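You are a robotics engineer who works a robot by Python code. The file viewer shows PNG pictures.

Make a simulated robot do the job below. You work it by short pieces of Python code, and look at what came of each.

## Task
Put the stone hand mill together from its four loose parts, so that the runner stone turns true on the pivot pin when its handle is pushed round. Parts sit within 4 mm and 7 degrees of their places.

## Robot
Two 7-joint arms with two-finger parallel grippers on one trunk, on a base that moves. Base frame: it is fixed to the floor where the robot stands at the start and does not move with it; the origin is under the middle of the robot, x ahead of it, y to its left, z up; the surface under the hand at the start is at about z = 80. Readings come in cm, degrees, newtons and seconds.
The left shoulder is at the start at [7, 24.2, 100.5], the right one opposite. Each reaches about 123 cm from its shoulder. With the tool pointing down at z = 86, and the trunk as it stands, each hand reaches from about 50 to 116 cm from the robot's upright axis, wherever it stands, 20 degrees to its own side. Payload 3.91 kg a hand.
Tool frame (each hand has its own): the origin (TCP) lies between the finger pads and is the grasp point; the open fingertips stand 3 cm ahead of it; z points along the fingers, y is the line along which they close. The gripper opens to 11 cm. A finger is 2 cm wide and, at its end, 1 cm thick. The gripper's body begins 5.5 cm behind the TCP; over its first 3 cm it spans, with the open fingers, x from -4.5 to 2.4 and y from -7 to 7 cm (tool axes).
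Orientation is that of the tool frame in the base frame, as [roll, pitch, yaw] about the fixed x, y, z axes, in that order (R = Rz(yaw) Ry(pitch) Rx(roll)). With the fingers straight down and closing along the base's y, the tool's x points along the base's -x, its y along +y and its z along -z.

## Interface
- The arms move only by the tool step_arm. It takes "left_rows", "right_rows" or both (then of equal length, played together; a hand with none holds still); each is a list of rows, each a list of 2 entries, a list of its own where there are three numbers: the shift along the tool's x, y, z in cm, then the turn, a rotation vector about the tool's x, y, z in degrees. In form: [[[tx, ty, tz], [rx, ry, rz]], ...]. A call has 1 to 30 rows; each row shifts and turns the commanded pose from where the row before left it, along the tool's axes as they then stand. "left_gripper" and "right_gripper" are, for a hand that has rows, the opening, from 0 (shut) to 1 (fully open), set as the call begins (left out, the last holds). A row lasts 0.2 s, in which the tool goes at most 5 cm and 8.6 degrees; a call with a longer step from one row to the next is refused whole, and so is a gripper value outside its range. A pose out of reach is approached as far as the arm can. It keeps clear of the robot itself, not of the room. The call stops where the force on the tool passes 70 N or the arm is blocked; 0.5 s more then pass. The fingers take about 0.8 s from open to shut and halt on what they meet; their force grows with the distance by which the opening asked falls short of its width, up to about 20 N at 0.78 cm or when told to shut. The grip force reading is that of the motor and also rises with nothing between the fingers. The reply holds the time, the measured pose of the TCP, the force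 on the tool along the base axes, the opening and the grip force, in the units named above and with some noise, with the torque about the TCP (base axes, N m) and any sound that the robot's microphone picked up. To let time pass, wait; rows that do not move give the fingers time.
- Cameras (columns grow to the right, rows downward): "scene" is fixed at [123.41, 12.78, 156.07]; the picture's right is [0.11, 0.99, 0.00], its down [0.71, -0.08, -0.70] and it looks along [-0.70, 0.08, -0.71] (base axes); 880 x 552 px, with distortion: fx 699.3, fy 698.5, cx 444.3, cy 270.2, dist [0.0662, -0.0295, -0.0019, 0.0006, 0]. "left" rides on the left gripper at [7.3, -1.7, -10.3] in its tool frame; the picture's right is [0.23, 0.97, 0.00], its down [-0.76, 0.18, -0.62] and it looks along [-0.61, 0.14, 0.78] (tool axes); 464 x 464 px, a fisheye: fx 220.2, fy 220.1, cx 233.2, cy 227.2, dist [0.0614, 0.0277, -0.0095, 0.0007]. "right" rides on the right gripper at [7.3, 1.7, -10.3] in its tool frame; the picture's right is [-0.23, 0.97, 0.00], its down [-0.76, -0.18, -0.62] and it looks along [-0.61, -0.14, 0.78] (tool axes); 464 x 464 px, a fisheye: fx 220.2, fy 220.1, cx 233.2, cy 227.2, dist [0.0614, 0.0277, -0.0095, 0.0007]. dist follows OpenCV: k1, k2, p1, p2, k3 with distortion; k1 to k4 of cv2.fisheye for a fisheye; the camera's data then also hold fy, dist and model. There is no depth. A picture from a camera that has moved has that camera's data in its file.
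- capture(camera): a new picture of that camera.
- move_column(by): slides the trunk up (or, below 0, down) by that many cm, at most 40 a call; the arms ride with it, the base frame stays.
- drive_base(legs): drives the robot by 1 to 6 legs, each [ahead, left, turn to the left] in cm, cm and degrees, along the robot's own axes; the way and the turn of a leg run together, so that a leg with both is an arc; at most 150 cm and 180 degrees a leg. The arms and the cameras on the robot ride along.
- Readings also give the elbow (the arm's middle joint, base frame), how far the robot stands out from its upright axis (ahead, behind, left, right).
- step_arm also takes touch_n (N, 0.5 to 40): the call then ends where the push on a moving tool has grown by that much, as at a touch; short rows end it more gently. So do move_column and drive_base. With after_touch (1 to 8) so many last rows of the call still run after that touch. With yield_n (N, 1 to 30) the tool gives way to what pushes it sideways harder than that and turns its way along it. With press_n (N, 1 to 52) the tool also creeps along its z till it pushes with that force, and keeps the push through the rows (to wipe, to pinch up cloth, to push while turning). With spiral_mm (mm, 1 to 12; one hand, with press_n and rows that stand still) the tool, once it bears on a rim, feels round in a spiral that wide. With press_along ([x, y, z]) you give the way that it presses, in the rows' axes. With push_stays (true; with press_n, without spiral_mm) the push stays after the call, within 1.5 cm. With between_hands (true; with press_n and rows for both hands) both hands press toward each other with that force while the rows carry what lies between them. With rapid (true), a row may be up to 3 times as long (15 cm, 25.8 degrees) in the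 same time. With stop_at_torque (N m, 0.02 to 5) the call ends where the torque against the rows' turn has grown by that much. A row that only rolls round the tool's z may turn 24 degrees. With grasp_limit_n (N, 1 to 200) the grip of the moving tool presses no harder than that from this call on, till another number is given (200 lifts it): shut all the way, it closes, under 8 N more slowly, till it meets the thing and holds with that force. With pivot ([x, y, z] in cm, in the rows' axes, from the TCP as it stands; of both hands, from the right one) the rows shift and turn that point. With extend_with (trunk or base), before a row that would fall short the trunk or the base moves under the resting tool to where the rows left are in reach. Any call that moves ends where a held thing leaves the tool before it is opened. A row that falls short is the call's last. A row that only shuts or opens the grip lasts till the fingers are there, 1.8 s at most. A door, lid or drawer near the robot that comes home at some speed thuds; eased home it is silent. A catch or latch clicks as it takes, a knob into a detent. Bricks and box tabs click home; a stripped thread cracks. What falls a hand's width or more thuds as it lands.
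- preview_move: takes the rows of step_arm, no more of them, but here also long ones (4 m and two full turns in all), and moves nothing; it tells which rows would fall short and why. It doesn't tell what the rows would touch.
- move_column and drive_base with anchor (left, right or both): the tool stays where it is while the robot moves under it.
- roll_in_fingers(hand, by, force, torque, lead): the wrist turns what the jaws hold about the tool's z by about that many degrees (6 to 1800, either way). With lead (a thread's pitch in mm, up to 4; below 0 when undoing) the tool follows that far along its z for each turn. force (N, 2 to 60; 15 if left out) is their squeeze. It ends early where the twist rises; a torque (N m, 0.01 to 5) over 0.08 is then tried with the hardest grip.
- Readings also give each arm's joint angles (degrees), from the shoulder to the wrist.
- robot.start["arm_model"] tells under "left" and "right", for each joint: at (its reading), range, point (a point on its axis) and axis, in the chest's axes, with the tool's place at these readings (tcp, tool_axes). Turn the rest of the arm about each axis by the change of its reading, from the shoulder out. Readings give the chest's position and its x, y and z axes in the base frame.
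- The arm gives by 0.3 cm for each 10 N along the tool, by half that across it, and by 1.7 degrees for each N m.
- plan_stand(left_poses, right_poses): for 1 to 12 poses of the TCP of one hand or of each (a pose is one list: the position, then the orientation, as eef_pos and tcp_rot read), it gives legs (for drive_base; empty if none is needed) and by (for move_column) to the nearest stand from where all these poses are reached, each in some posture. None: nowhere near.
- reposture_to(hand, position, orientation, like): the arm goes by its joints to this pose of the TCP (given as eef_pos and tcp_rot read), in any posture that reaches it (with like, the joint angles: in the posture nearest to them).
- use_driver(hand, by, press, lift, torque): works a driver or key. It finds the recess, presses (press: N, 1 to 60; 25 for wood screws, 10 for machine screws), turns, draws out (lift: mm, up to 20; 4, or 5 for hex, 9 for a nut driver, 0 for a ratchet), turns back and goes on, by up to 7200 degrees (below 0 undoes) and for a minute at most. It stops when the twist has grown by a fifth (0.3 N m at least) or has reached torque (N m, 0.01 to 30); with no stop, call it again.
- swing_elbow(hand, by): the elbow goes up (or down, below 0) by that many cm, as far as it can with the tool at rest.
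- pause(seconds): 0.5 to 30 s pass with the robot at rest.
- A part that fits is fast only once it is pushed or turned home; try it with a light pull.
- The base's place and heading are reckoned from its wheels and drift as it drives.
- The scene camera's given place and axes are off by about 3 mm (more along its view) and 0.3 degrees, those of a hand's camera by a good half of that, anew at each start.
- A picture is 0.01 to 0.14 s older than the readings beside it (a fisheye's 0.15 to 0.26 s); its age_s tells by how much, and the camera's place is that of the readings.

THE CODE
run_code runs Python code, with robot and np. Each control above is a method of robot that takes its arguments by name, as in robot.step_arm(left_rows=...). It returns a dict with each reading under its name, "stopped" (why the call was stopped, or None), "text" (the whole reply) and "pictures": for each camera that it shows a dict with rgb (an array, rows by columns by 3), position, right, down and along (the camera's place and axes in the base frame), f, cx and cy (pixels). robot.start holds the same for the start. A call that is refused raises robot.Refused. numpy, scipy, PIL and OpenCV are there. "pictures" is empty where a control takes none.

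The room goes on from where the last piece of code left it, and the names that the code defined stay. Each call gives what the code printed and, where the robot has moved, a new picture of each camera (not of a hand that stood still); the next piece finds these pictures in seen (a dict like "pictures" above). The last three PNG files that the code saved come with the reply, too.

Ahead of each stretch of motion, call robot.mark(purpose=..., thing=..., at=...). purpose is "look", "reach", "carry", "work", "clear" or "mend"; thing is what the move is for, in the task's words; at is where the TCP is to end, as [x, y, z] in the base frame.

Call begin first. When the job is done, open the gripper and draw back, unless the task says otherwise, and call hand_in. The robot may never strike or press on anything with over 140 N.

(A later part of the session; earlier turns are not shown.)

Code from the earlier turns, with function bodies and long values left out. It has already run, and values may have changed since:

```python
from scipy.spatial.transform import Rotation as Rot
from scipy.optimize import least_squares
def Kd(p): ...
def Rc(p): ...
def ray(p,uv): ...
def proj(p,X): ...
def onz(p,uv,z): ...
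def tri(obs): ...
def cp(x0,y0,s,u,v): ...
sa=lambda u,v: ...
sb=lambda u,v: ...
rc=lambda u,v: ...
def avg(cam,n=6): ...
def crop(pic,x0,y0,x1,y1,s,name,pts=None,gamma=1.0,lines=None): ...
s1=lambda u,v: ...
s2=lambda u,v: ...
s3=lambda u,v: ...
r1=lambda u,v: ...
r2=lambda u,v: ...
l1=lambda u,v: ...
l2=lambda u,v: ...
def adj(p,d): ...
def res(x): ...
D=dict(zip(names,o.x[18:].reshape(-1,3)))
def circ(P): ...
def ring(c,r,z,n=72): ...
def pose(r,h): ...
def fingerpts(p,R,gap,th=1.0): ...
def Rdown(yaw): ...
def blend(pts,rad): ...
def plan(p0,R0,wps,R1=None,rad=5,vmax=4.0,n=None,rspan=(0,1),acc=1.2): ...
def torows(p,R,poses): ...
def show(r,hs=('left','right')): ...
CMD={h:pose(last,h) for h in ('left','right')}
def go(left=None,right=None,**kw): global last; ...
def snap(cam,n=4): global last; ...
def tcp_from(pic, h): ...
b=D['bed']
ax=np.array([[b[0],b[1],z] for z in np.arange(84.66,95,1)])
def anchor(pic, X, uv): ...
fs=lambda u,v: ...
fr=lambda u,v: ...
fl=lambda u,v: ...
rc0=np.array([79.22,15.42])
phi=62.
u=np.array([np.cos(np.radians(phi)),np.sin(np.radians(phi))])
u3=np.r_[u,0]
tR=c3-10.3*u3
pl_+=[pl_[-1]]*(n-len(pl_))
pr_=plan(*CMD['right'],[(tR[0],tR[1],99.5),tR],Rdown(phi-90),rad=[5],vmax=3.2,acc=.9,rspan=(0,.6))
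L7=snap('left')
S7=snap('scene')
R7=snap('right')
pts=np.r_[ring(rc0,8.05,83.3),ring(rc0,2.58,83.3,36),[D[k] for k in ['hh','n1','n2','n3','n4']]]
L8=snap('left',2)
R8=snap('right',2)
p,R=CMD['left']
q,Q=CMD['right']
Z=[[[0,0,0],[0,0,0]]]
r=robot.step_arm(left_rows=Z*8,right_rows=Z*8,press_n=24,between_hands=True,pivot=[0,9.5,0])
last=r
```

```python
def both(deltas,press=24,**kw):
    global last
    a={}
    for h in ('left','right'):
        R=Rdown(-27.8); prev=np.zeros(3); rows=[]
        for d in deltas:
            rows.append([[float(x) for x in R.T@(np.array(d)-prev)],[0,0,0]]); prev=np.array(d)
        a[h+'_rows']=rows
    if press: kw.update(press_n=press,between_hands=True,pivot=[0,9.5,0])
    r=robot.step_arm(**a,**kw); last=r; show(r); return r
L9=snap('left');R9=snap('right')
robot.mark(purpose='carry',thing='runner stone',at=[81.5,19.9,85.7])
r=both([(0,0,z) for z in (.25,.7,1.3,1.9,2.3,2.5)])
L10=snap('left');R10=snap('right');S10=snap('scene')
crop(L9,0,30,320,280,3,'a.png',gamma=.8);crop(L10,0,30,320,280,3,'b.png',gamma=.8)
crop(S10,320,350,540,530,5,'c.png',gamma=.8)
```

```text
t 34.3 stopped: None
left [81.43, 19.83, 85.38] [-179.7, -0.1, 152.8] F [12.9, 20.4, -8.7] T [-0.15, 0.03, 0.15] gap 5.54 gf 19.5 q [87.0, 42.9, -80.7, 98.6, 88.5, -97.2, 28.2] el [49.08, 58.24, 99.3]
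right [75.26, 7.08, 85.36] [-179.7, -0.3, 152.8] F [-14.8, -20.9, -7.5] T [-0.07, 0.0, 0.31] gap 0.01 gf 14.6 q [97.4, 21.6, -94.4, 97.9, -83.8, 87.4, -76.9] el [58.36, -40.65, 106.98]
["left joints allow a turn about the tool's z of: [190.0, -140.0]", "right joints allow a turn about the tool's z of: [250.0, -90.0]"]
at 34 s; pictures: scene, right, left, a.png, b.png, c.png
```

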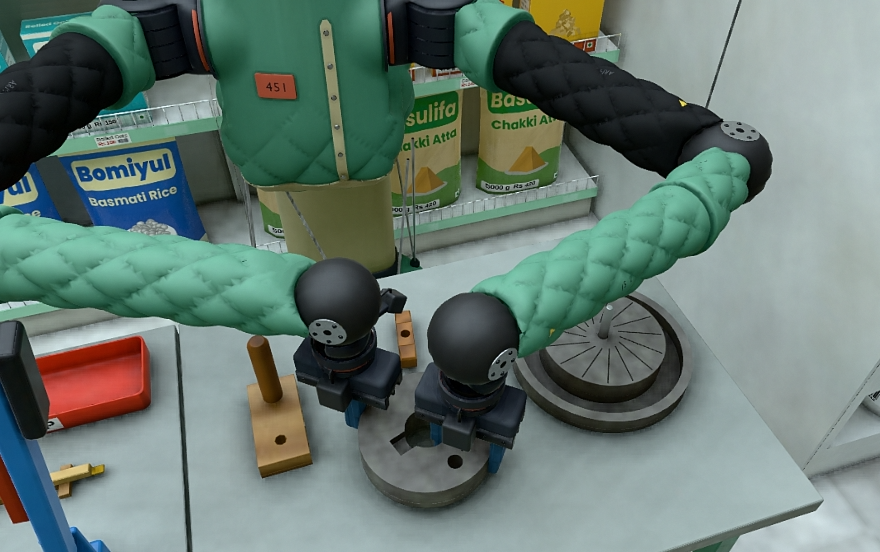

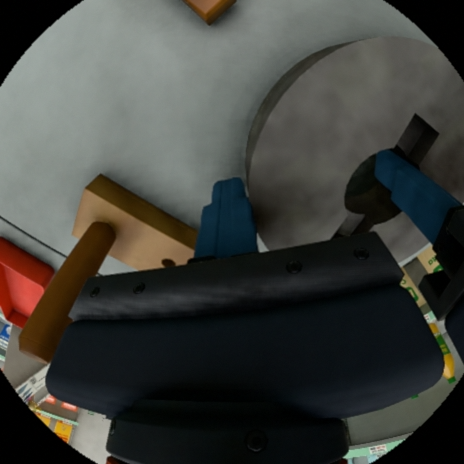

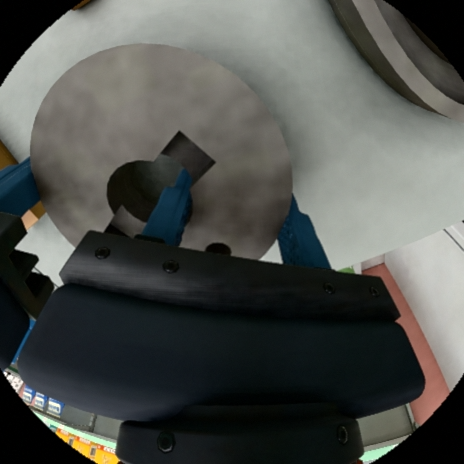

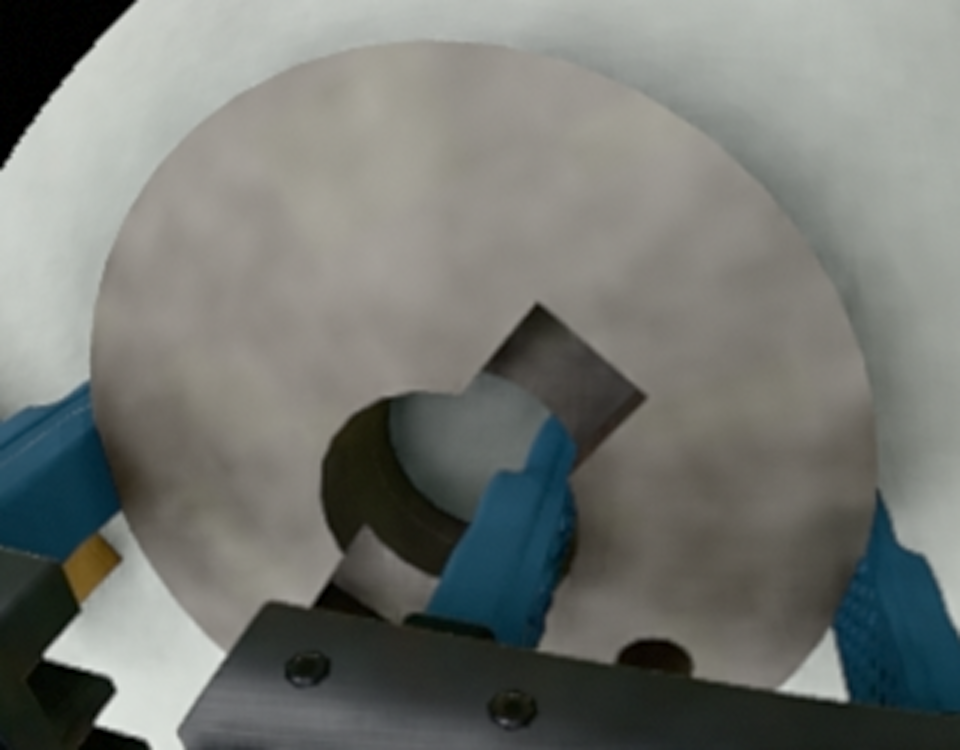

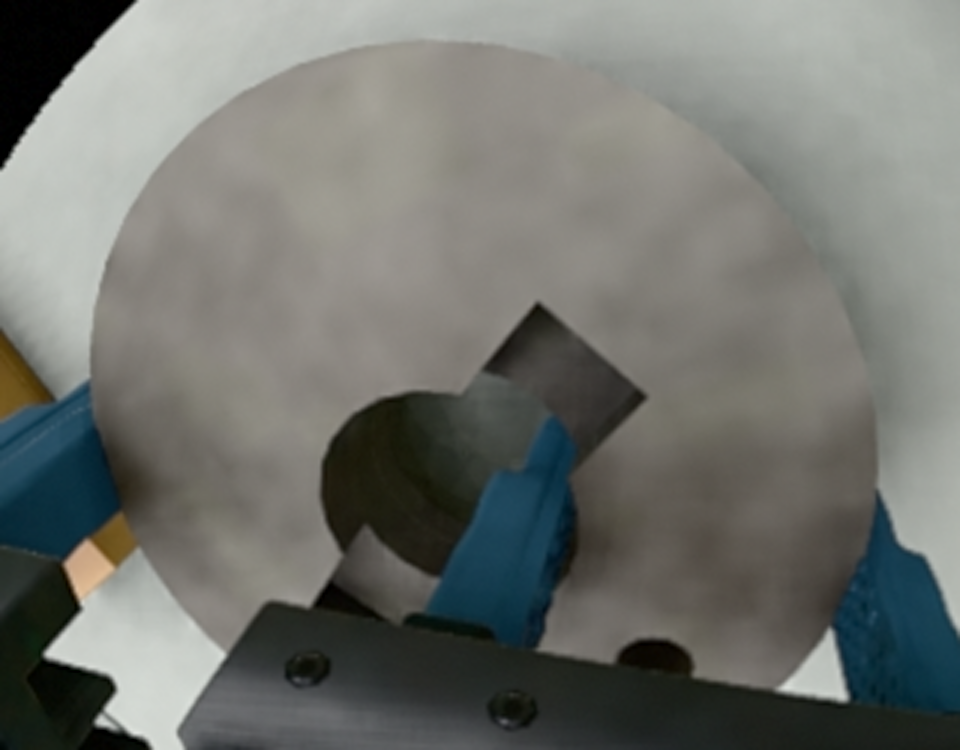

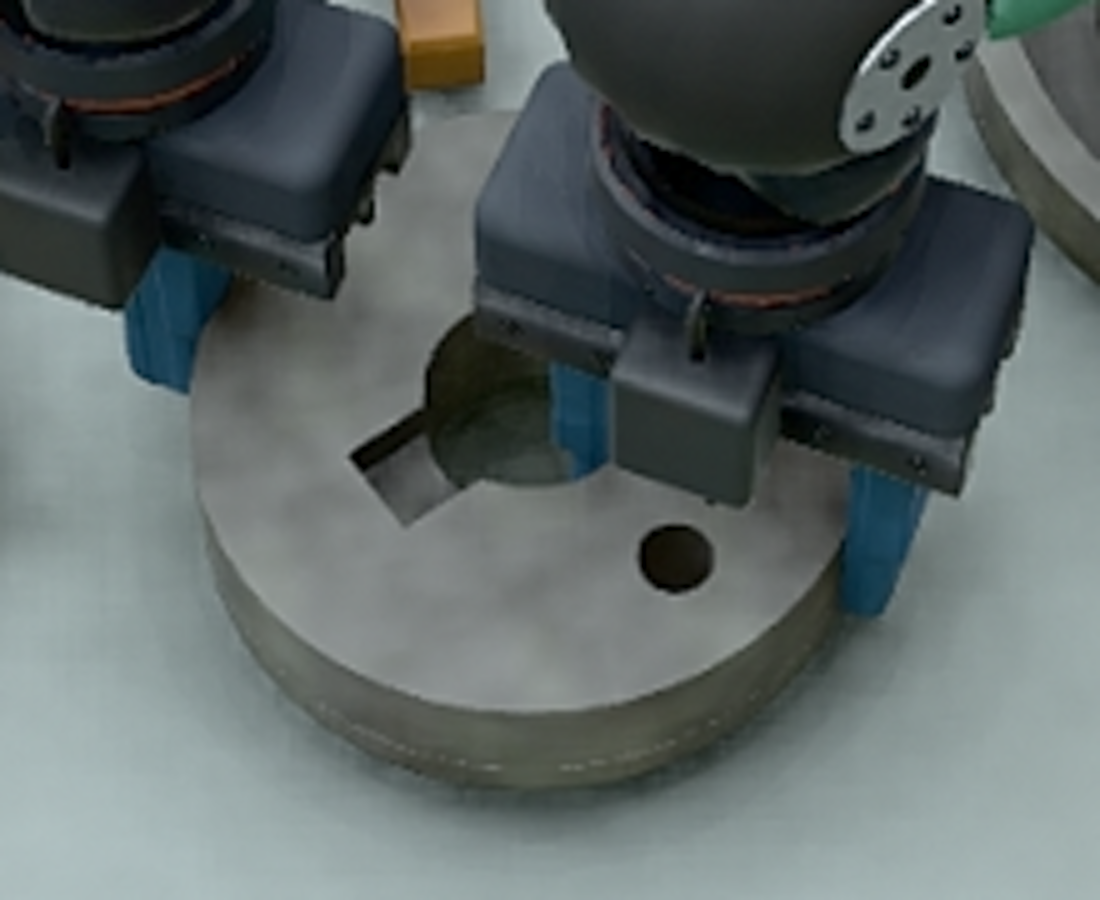

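```python
f=lambda u_,v:cp(320,350,5,u_,v)
print(circ(onz(S10,[f(*a) for a in [(190,420),(530,713),(260,590),(780,635),(480,110)]],85.5)))
cs=np.array([79.08,15.25])
mv=np.r_[D['bed'][:2]+0.2*u-cs,0]; e=mv/np.linalg.norm(mv)
ps=plan(np.zeros(3),np.eye(3),[e*1.0+[0,0,4],e*11+[0,0,9.9],mv+[0,0,9.6]],rad=[3,5],vmax=2.4,acc=.5)
dl=[p for p,_ in ps];print(len(dl),dl[-1])
robot.mark(purpose='carry',thing='runner stone',at=list(np.array(last['left_eef_pos'])+dl[-1]))
r=both(dl)
L11=snap('left');R11=snap('right');S11=snap('scene')
print(tcp_from(L11,'left')[0],tcp_from(R11,'right')[0])
crop(L11,0,30,320,280,3,'a.png',gamma=.7);crop(R11,220,20,464,280,3,'b.png',gamma=.7)
crop(S11,500,220,720,440,5,'c.png',gamma=.7,pts=proj(S11,np.r_[ring(b,8.05,95.1),ring(b,2.58,95.1,36),ax]))
```

```text
(array([79.18, 15.46]), np.float64(8.137949302295349), np.float64(0.05358359843502743))
18 [-11.79  24.44   9.6 ]
t 37.6 stopped: stopped in row 15 (left hand): the held thing left the tool; the commanded pose is now the measured one
left [72.26, 36.12, 96.0] [179.6, 0.3, 152.6] F [0.0, 0.7, -1.0] T [0.0, -0.02, 0.0] gap 0.0 gf 0.0 q [90.0, 60.5, -72.9, 108.8, 94.6, -105.7, 21.3] el [36.53, 69.75, 101.74]
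right [67.21, 26.14, 95.34] [179.5, -0.4, 152.2] F [-0.3, -0.3, 0.2] T [0.01, 0.04, -0.02] gap 0.01 gf 14.8 q [102.4, 3.7, -88.3, 90.5, -78.1, 91.7, -64.7] el [60.03, -24.11, 112.26]
["left joints allow a turn about the tool's z of: [190.0, -60.0]", "right joints allow a turn about the tool's z of: [260.0, -100.0]", 'stopped in row 15 (left hand): the held thing left the tool; the commanded pose is now the measured one']
[72.44 36.27 95.84] [67.17 26.2  95.3 ]
at 38 s; pictures: scene, right, left, a.png, b.png, c.png
```

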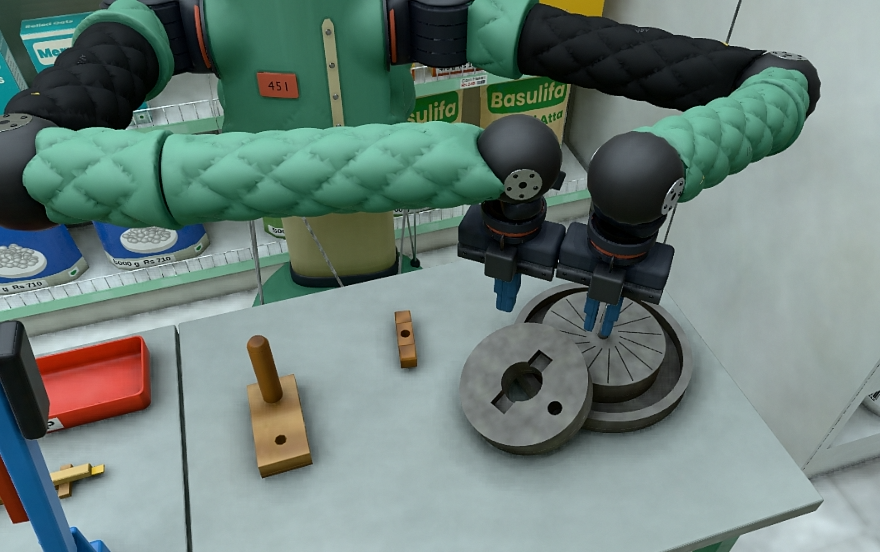

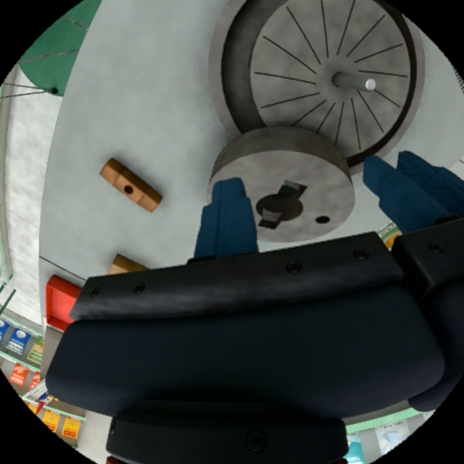

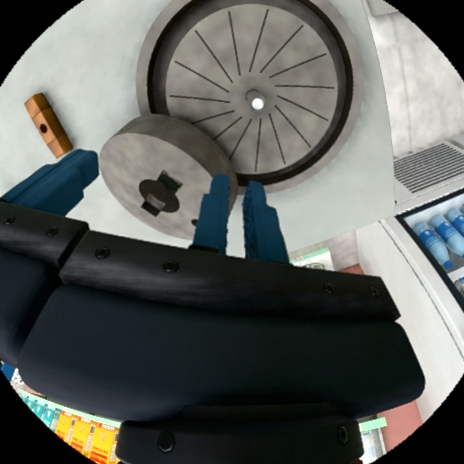

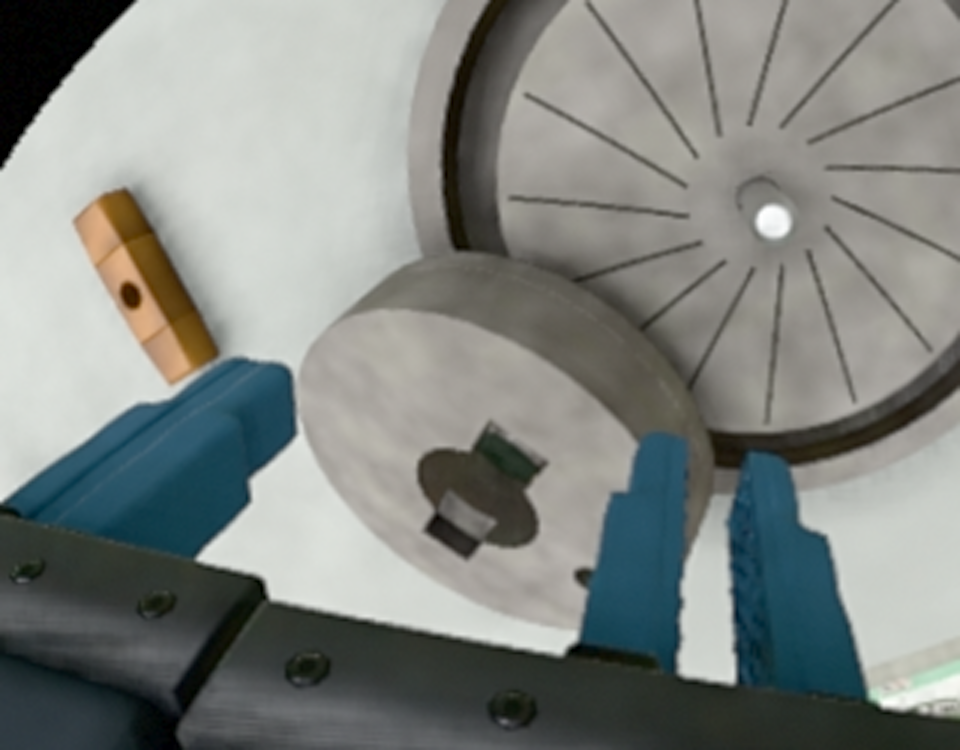

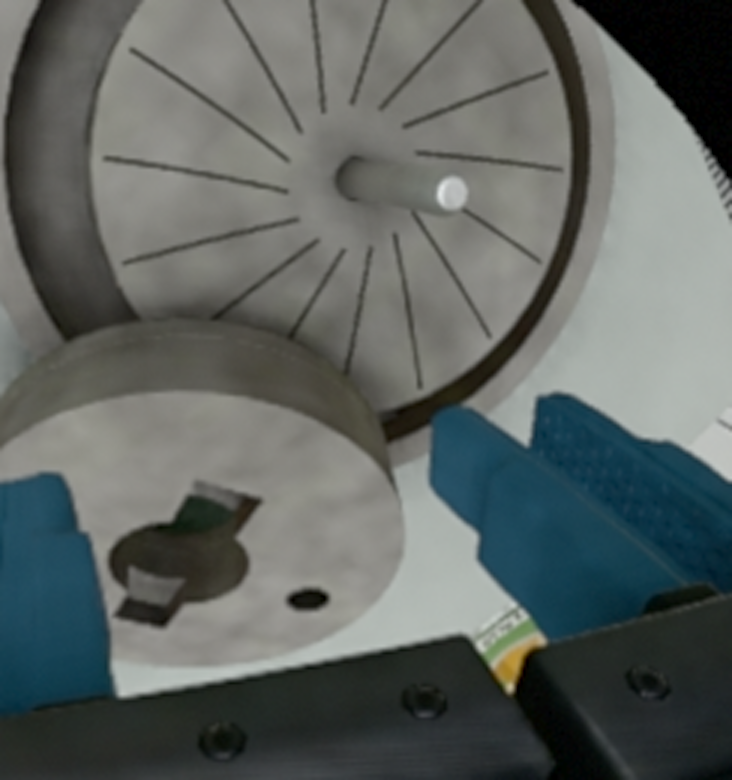

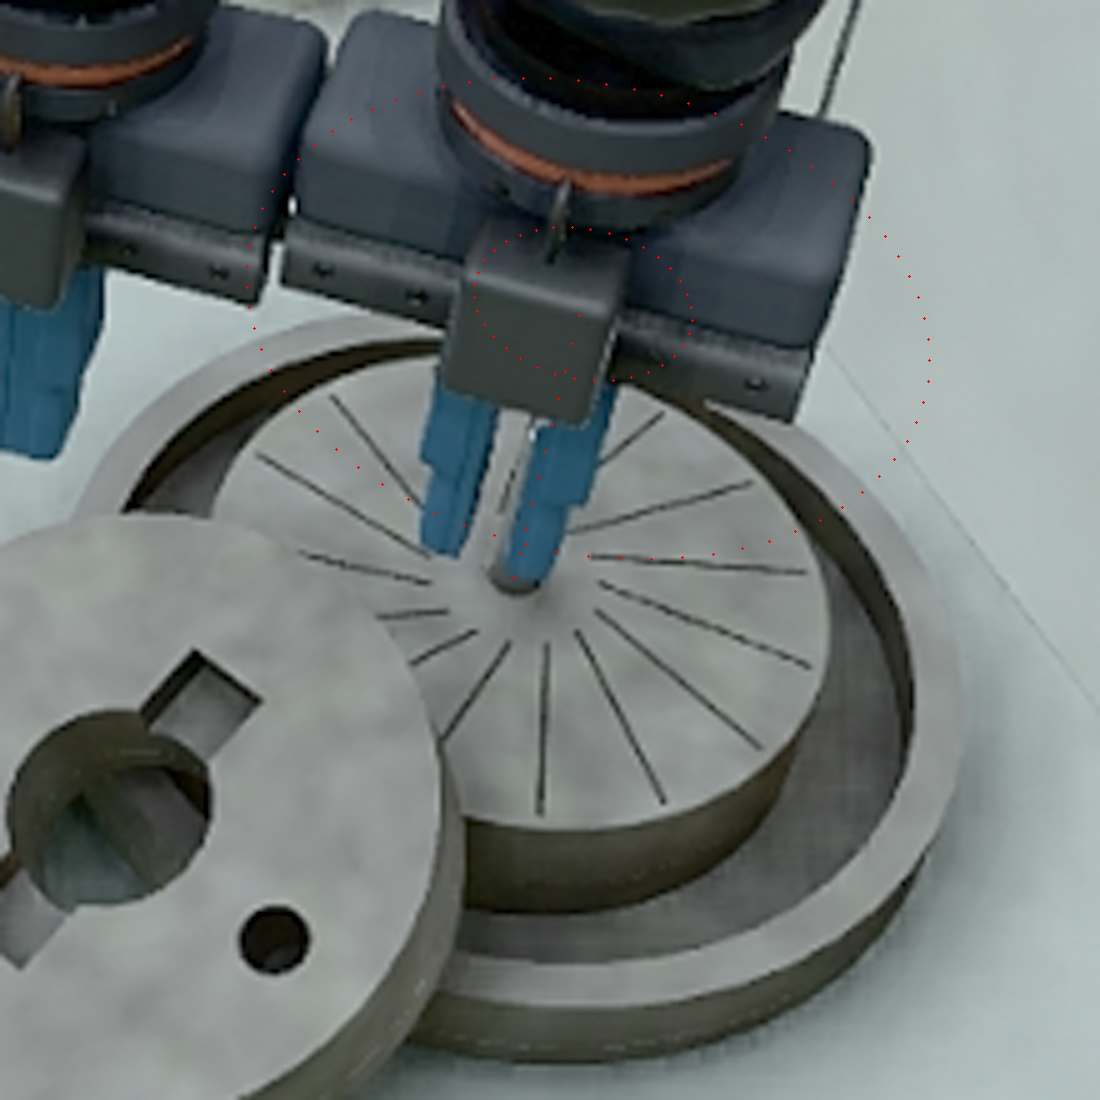

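```python
print(last['text'])
L12=snap('left');R12=snap('right');S12=snap('scene')
print(tcp_from(L12,'left')[0],tcp_from(R12,'right')[0])
crop(L12,90,100,260,260,6,'a.png',gamma=.7);crop(R12,195,110,375,260,6,'b.png',gamma=.7)
crop(S12,445,305,615,470,6,'c.png',gamma=.7)
```

```text
clock: 37.6
left_eef_pos: [72.26, 36.12, 96.0]
left_tcp_rot: [179.6, 0.3, 152.6]
left_force: [0.0, 0.7, -1.0]
left_torque: [0.0, -0.02, 0.0]
left_finger_gap: 0.0
left_grip_force: 0.0
left_joint angles: [90.0, 60.5, -72.9, 108.8, 94.6, -105.7, 21.3]
left_elbow: [36.53, 69.75, 101.74]
right_eef_pos: [67.21, 26.14, 95.34]
right_tcp_rot: [179.5, -0.4, 152.2]
right_force: [-0.3, -0.3, 0.2]
right_torque: [0.01, 0.04, -0.02]
right_finger_gap: 0.01
right_grip_force: 14.8
right_joint angles: [102.4, 3.7, -88.3, 90.5, -78.1, 91.7, -64.7]
right_elbow: [60.03, -24.11, 112.26]
left joints allow a turn about the tool's z of: [190.0, -60.0]
right joints allow a turn about the tool's z of: [260.0, -100.0]
trunk travel left (down, up): [-45.2, 48.8]
robot x, y, heading: [-0.03, -0.21, 0.4]
stands out: [78.5, 27.0, 78.9, 32.2]
chest position: [1.08, 0.29, 100.65]
chest axes: [[0.9999, 0.0014, -0.0117], [-0.0015, 1.0, -0.0018], [0.0117, 0.0018, 0.9999]]
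stopped in row 15 (left hand): the held thing left the tool; the commanded pose is now the measured one
[72.44 36.27 95.84] [67.17 26.2  95.3 ]
at 38 s; pictures: a.png, b.png, c.png
```

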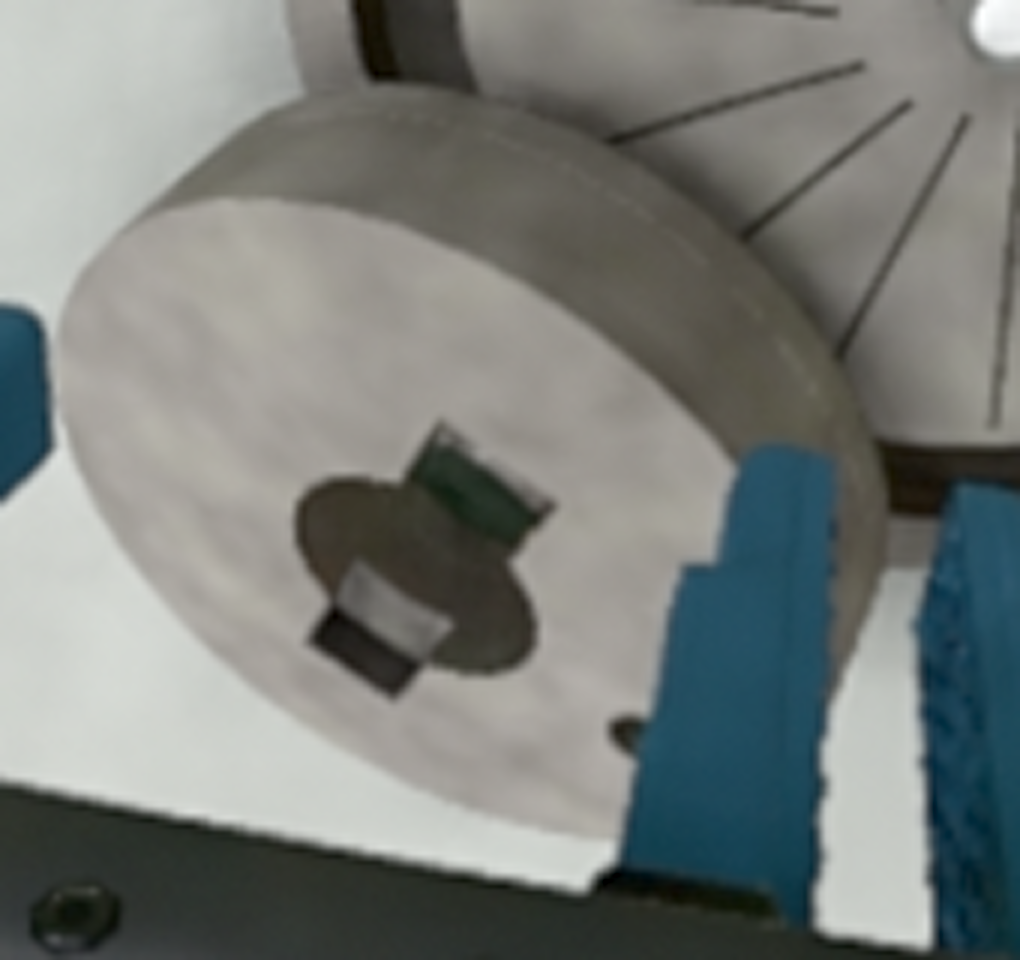

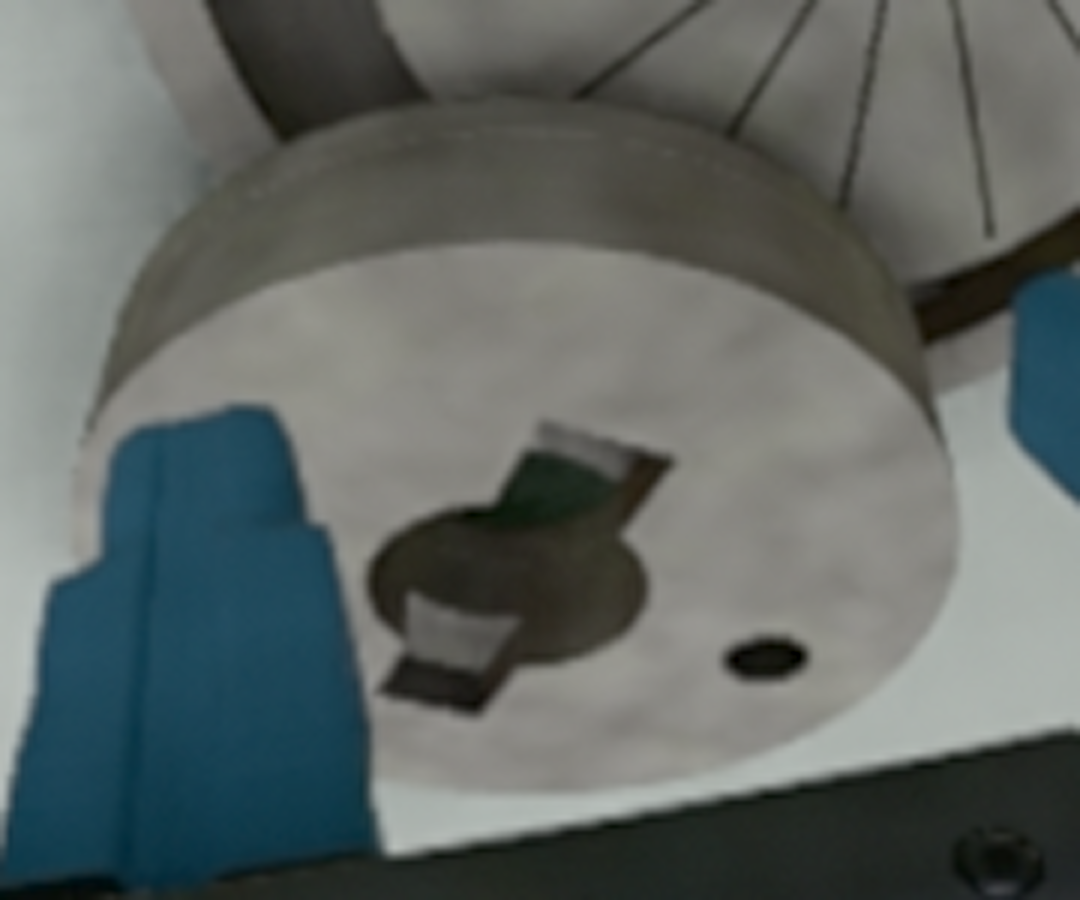

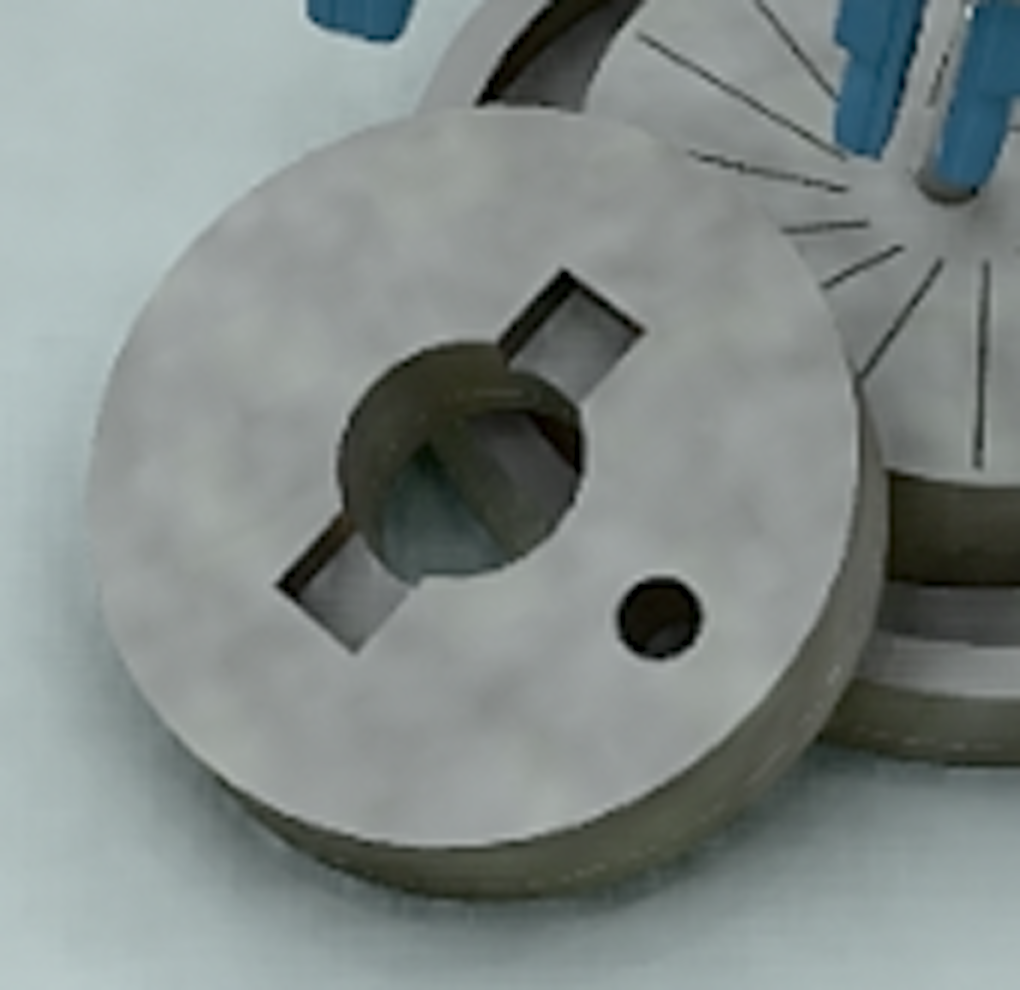

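```python
r=robot.pause(seconds=0.5);last=r;show(r)
L12=snap('left');R12=snap('right');S12=snap('scene')
print(tcp_from(L12,'left')[0],tcp_from(R12,'right')[0])
crop(L12,90,100,300,260,5,'a.png',gamma=.7);crop(R12,195,110,375,260,6,'b.png',gamma=.7)
crop(S12,445,305,615,470,6,'c.png',gamma=.7)
```

```text
t 38.1 stopped: None
left [72.17, 36.37, 95.86] [179.4, 0.3, 152.5] F [0.1, 0.1, -0.6] T [-0.06, 0.05, -0.01] gap 0.0 gf 16.5 q [89.9, 60.5, -73.0, 108.9, 94.3, -105.7, 21.3] el [36.68, 69.57, 101.82]
right [67.1, 26.49, 95.41] [179.9, -0.1, 152.0] F [-0.3, -1.5, 0.4] T [0.08, -0.07, 0.05] gap 0.01 gf 15.3 q [102.5, 3.5, -88.4, 90.3, -78.0, 91.9, -64.8] el [59.68, -23.82, 112.39]
[]
[72.3  36.34 95.89] [67.08 26.47 95.46]
at 38 s; pictures: scene, a.png, b.png, c.png
```

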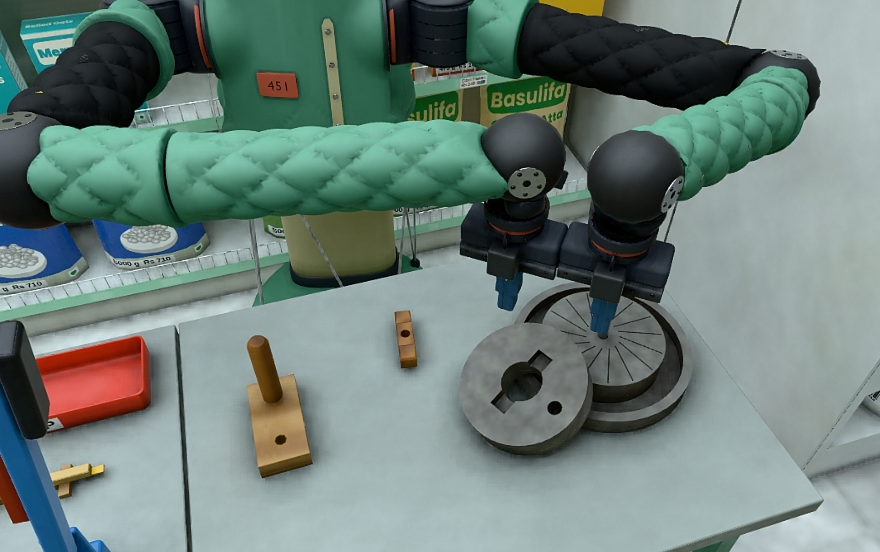

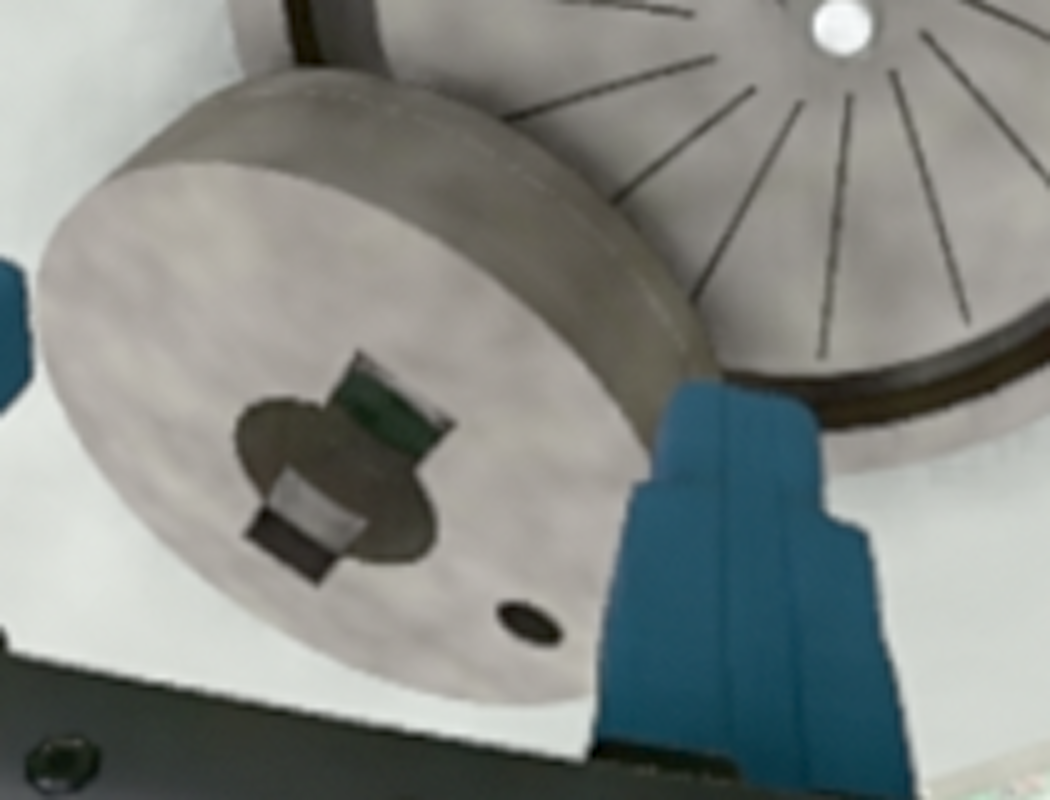

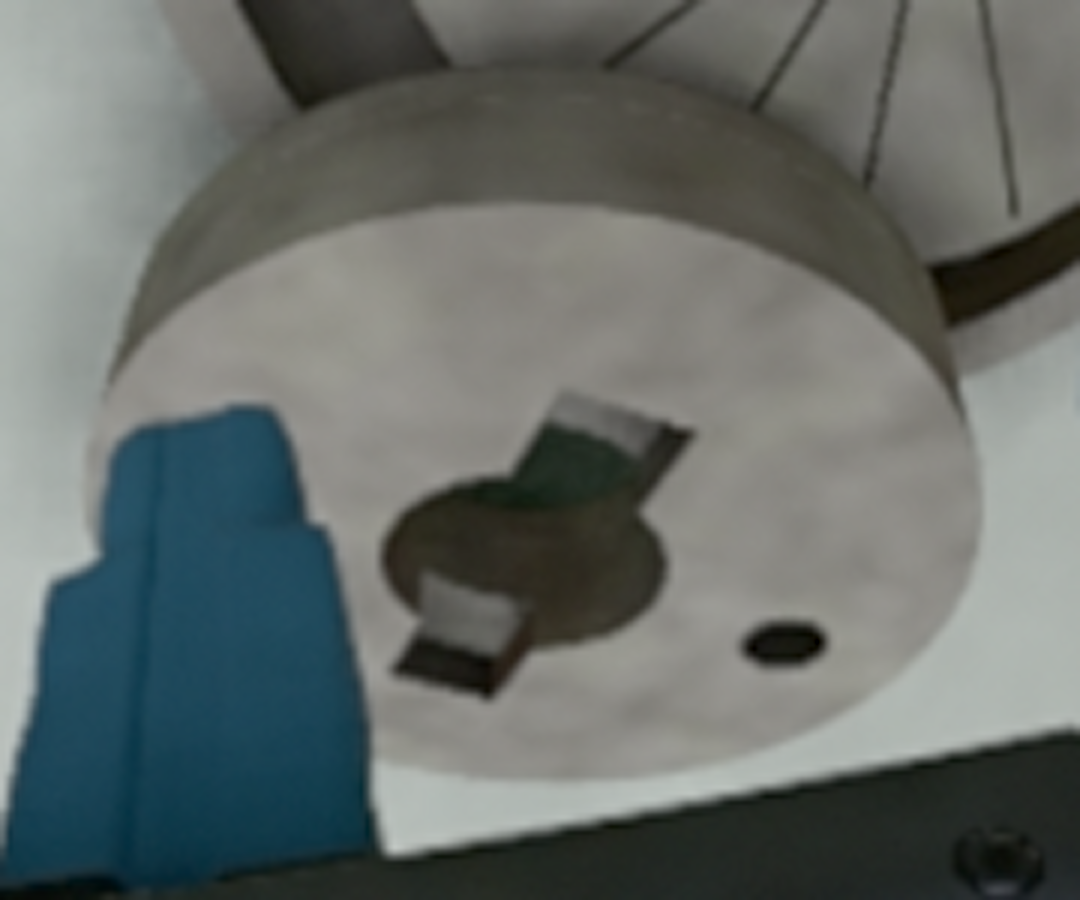

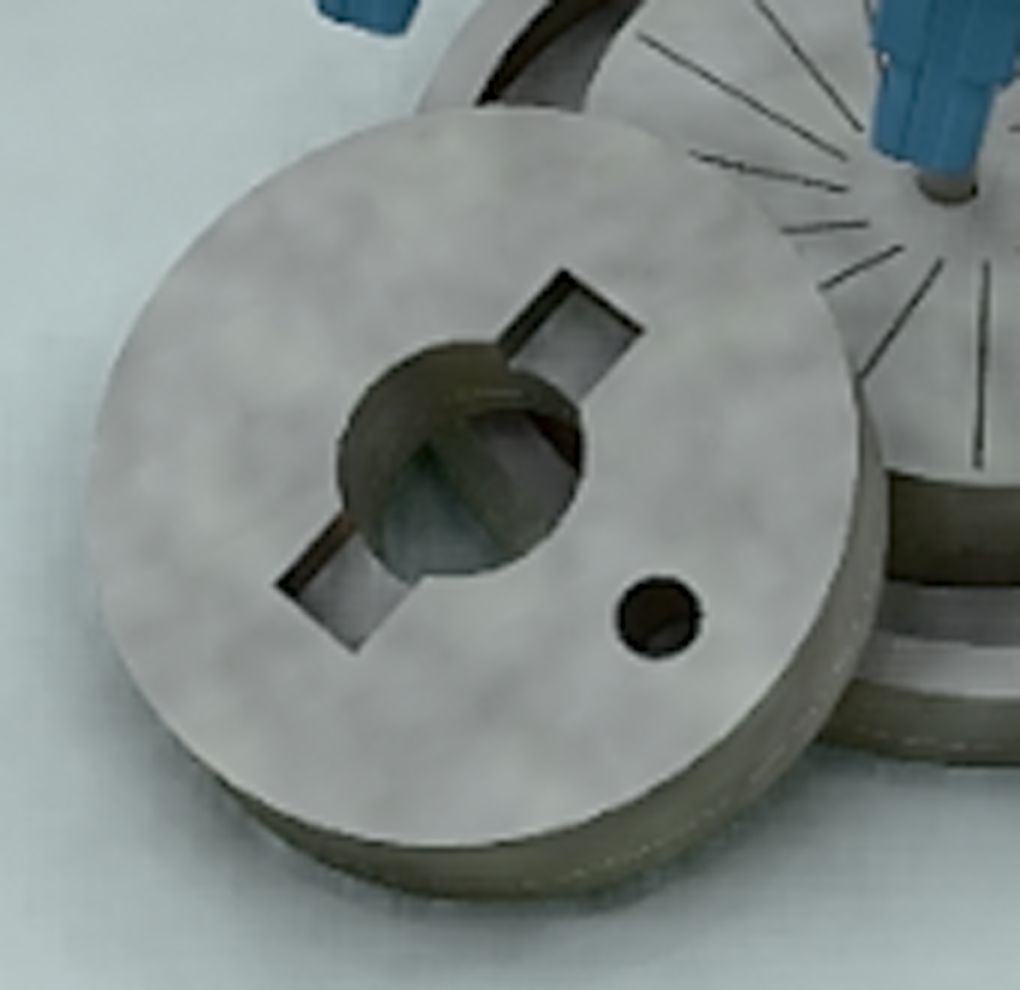

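```python
# runner model: origin at centre of top face, x toward handle hole
a0=np.radians(32.6); M0=Rot.from_euler('z',a0).as_matrix()
MOD={k:(D[k]-np.r_[rc0,83.3])@M0 for k in ['hh','n1','n2','n3','n4']}
print(MOD)
def fit_runner(obs,x0,rims=()):
    def rs(x):
        R=Rot.from_rotvec(x[3:]).as_matrix(); out=[]
        for pic,d,w in obs:
            for k,uv in d.items(): out+=list(w*(proj(pic,x[:3]+R@MOD[k])[0]-uv))
        for pic,pts,rad,zz in rims:
            rr=ray(pic,pts)@R; o=(pic['position']-x[:3])@R; t=(zz-o[2])/rr[:,2]; P=o+rr*t[:,None]
            out+=list((np.hypot(P[:,0],P[:,1])-rad)*8)
        return np.array(out)
    o=least_squares(rs,x0); return o.x[:3],Rot.from_rotvec(o.x[3:]).as_matrix(),o
fs=lambda a,b_:cp(445,305,6,a,b_); fl=lambda a,b_:cp(90,100,5,a,b_); fr=lambda a,b_:cp(195,110,6,a,b_)
obs=[(S12,{'hh':fs(659,618),'n1':fs(563,267),'n2':fs(647,329),'n3':fs(274,585),'n4':fs(356,654)},1),
     (L12,{'hh':fl(530,623),'n1':fl(359,348),'n2':fl(456,424),'n3':fl(242,538),'n4':fl(319,588)},.5),
     (R12,{'hh':fr(786,643),'n1':fr(562,388),'n2':fr(697,432),'n3':fr(390,672),'n4':fr(492,701)},.5)]
rims=[(S12,[fs(*a) for a in [(510,104),(85,505),(450,847),(858,430),(200,232),(740,726)]],8.05,0)]
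cR,RR,o=fit_runner(obs,np.r_[75,28,86,0,0,.7],rims)
print(cR,RR,o.fun); nrm=RR[:,2];print('tilt',np.degrees(np.arccos(nrm[2])),'down dir',np.degrees(np.arctan2(nrm[1],nrm[0])))
bot=ring([0,0],8.05,-3.5)@RR.T+cR; print('lowest',bot[np.argmin(bot[:,2])],'highest',bot[np.argmax(bot[:,2])])
print('handle dir',np.degrees(np.arctan2(RR[1,0],RR[0,0])))
```

```text
{'hh': array([ 5.39, -0.03, -0.01]), 'n1': array([-1.17,  4.42,  0.  ]), 'n2': array([ 1.12,  4.39, -0.  ]), 'n3': array([-1.13, -4.46,  0.  ]), 'n4': array([ 1.17, -4.45, -0.01])}
[74.41 27.22 86.25] [[ 0.82 -0.55  0.16]
 [ 0.56  0.75 -0.36]
 [ 0.08  0.38  0.92]] [-0.56 -0.04 -0.31 -0.19 -0.79  0.02 -0.14  0.25 -0.5   0.22  0.43  0.39  0.42  0.03  0.54 -0.12  0.38  0.01  0.28  0.19  0.36 -0.06  0.74 -0.52
  0.62 -0.41  0.42 -0.09  0.66 -0.26 -0.41 -0.28 -0.12 -0.21 -0.17  0.46]
tilt 22.9354103756208 down dir -66.42730378170778
lowest [77.04 21.78 79.89] highest [70.68 35.17 86.16]
handle dir 34.337243685572275
at 38 s; pictures: none, as the robot has not moved
```

```python
print('pin top',onz(L12,cp(90,100,5,841,28),90.15))
CMD['left']=tcp_from(L12,'left');CMD['right']=tcp_from(R12,'right')
# right grasp frame on the runner: closing along the notch line, tool z against the stone's normal
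Rg=RR@np.diag([-1.,1,-1]); pg=cR+RR@np.array([0,-5.22,0.55])
print(pg,Rot.from_matrix(Rg).as_euler('xyz',degrees=True))
print('lowest finger point',fingerpts(pg,Rg,7.0)[:,2].min())
def box(p,R,lo,hi,n=7):
    g=np.stack(np.meshgrid(*[np.linspace(a,b_,n) for a,b_ in zip(lo,hi)]),-1).reshape(-1,3); return g@R.T+p
def body(p,R,side):
    return np.r_[box(p,R,(-2.6,-5.6,-12),(2.6,5.6,-5.5),9),box(p,R,(-4.6,-1.8,-10),(-2.4,1.8,-5.5),4),box(p,R,(5.5,side*1.7-2,-13),(9,side*1.7+2,-9),4),box(p,R,(-4.2,-4.2,-24),(4.2,4.2,-12),6)]
from scipy.spatial import cKDTree
def clear(a,b_): return cKDTree(body(*a,-1)).query(body(*b_,1))[0].min()
pL,RL=CMD['left'];pR,RRt=CMD['right']
pr_=plan(pR,RRt,[pR-4*u3+[1.5,0,0],pg+10*nrm,pg+4.6*nrm],Rg,rad=[3,4],vmax=2.6,acc=.8,rspan=(.08,.85))
pl_=plan(pL,RL,[pL+1.6*u3+[-1,0,0],(67.2,39.55,95.5),(67.2,39.55,94.2)],Rdown(-28),rad=[1.5,1.2],n=len(pr_),vmax=2,acc=.6)
print(len(pr_),[round(clear(a,b_),1) for a,b_ in zip(pl_,pr_)])
print(max(np.linalg.norm(r_[1]) for r_ in torows(*CMD['right'],pr_)))
print(robot.preview_move(left_rows=torows(*CMD['left'],pl_),right_rows=torows(*CMD['right'],pr_))['text'])
```

```text
pin top [[67.47 39.22 90.15]]
[77.34 23.13 84.77] [ 157.49    4.52 -145.66]
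lowest finger point 80.20602037489817
20 [np.float64(0.4), np.float64(0.8), np.float64(1.9), np.float64(3.1), np.float64(3.9), np.float64(4.6), np.float64(5.1), np.float64(5.7), np.float64(6.5), np.float64(7.4), np.float64(8.6), np.float64(9.8), np.float64(11.1), np.float64(12.3), np.float64(13.3), np.float64(13.9), np.float64(13.8), np.float64(13.7), np.float64(13.5), np.float64(13.5)]
5.119196710376473
every row is in reach
at 38 s; pictures: scene
```

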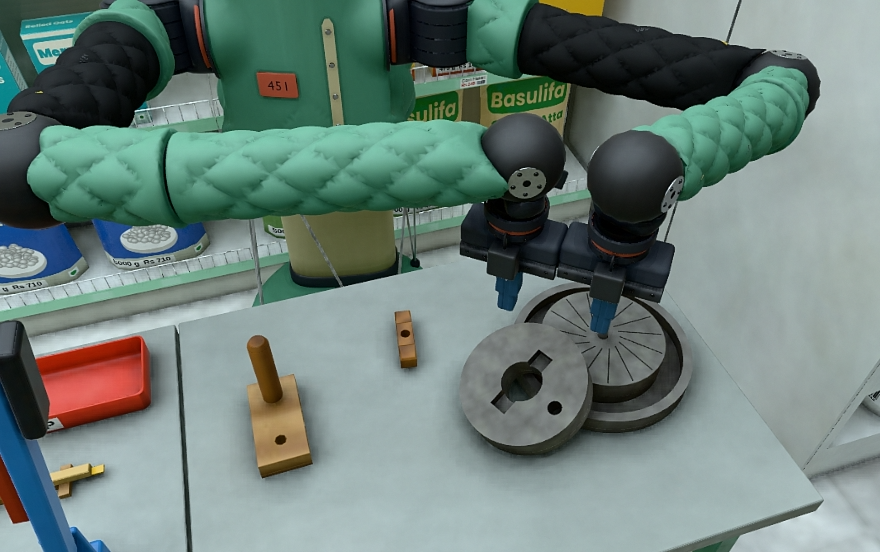

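```python
pl_=plan(pL,RL,[pL+1.6*u3+[-1,0,0],(67.3,39.45,95.5),(67.3,39.45,94.2)],Rdown(-28),rad=[1.5,1.2],n=len(pr_),vmax=2,acc=.6)
robot.mark(purpose='mend',thing='runner stone',at=list(pg+4.6*nrm))
r=go(left=pl_,right=pr_,left_gripper=.3,right_gripper=7/11)
L13=snap('left');R13=snap('right');S13=snap('scene')
pL,RL=tcp_from(L13,'left');pR,RRt=tcp_from(R13,'right');print(pL,CMD['left'][0],pR,CMD['right'][0])
def runpts(c,R): return np.r_[ring([0,0],8.05,0),ring([0,0],2.58,0,36),list(MOD.values())]@R.T+c
G=np.array([D['g%d'%i] for i in range(15)])
crop(L13,130,50,330,260,5,'a.png',gamma=.7,pts=proj(L13,np.r_[ax,G]))
crop(R13,130,10,400,260,4,'b.png',gamma=.7,pts=proj(R13,runpts(cR,RR)))
crop(S13,560,270,650,360,10,'c.png',gamma=.7,pts=proj(S13,np.r_[ax,G]))
```

```text
t 42.5 stopped: None
left [67.11, 39.4, 94.36] [179.8, -0.2, 152.0] F [0.3, -0.2, -0.6] T [0.0, 0.0, 0.02] gap 3.31 gf 0.0 q [87.7, 67.0, -71.9, 115.0, 95.3, -104.9, 20.5] el [31.08, 72.66, 100.92]
right [78.06, 21.31, 88.99] [157.4, 4.4, -145.7] F [0.5, 0.2, 0.4] T [0.01, 0.01, -0.03] gap 6.95 gf 0.1 q [87.6, 11.4, -79.4, 83.3, -78.6, 82.3, -143.6] el [60.88, -31.5, 99.26]
["left joints allow a turn about the tool's z of: [190.0, -150.0]", "right joints allow a turn about the tool's z of: [360.0, -20.0]"]
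[67.31 39.4  94.17] [67.3  39.45 94.2 ] [78.09 21.37 88.94] [78.06 21.49 89.  ]
at 43 s; pictures: scene, right, left, a.png, b.png, c.png
```

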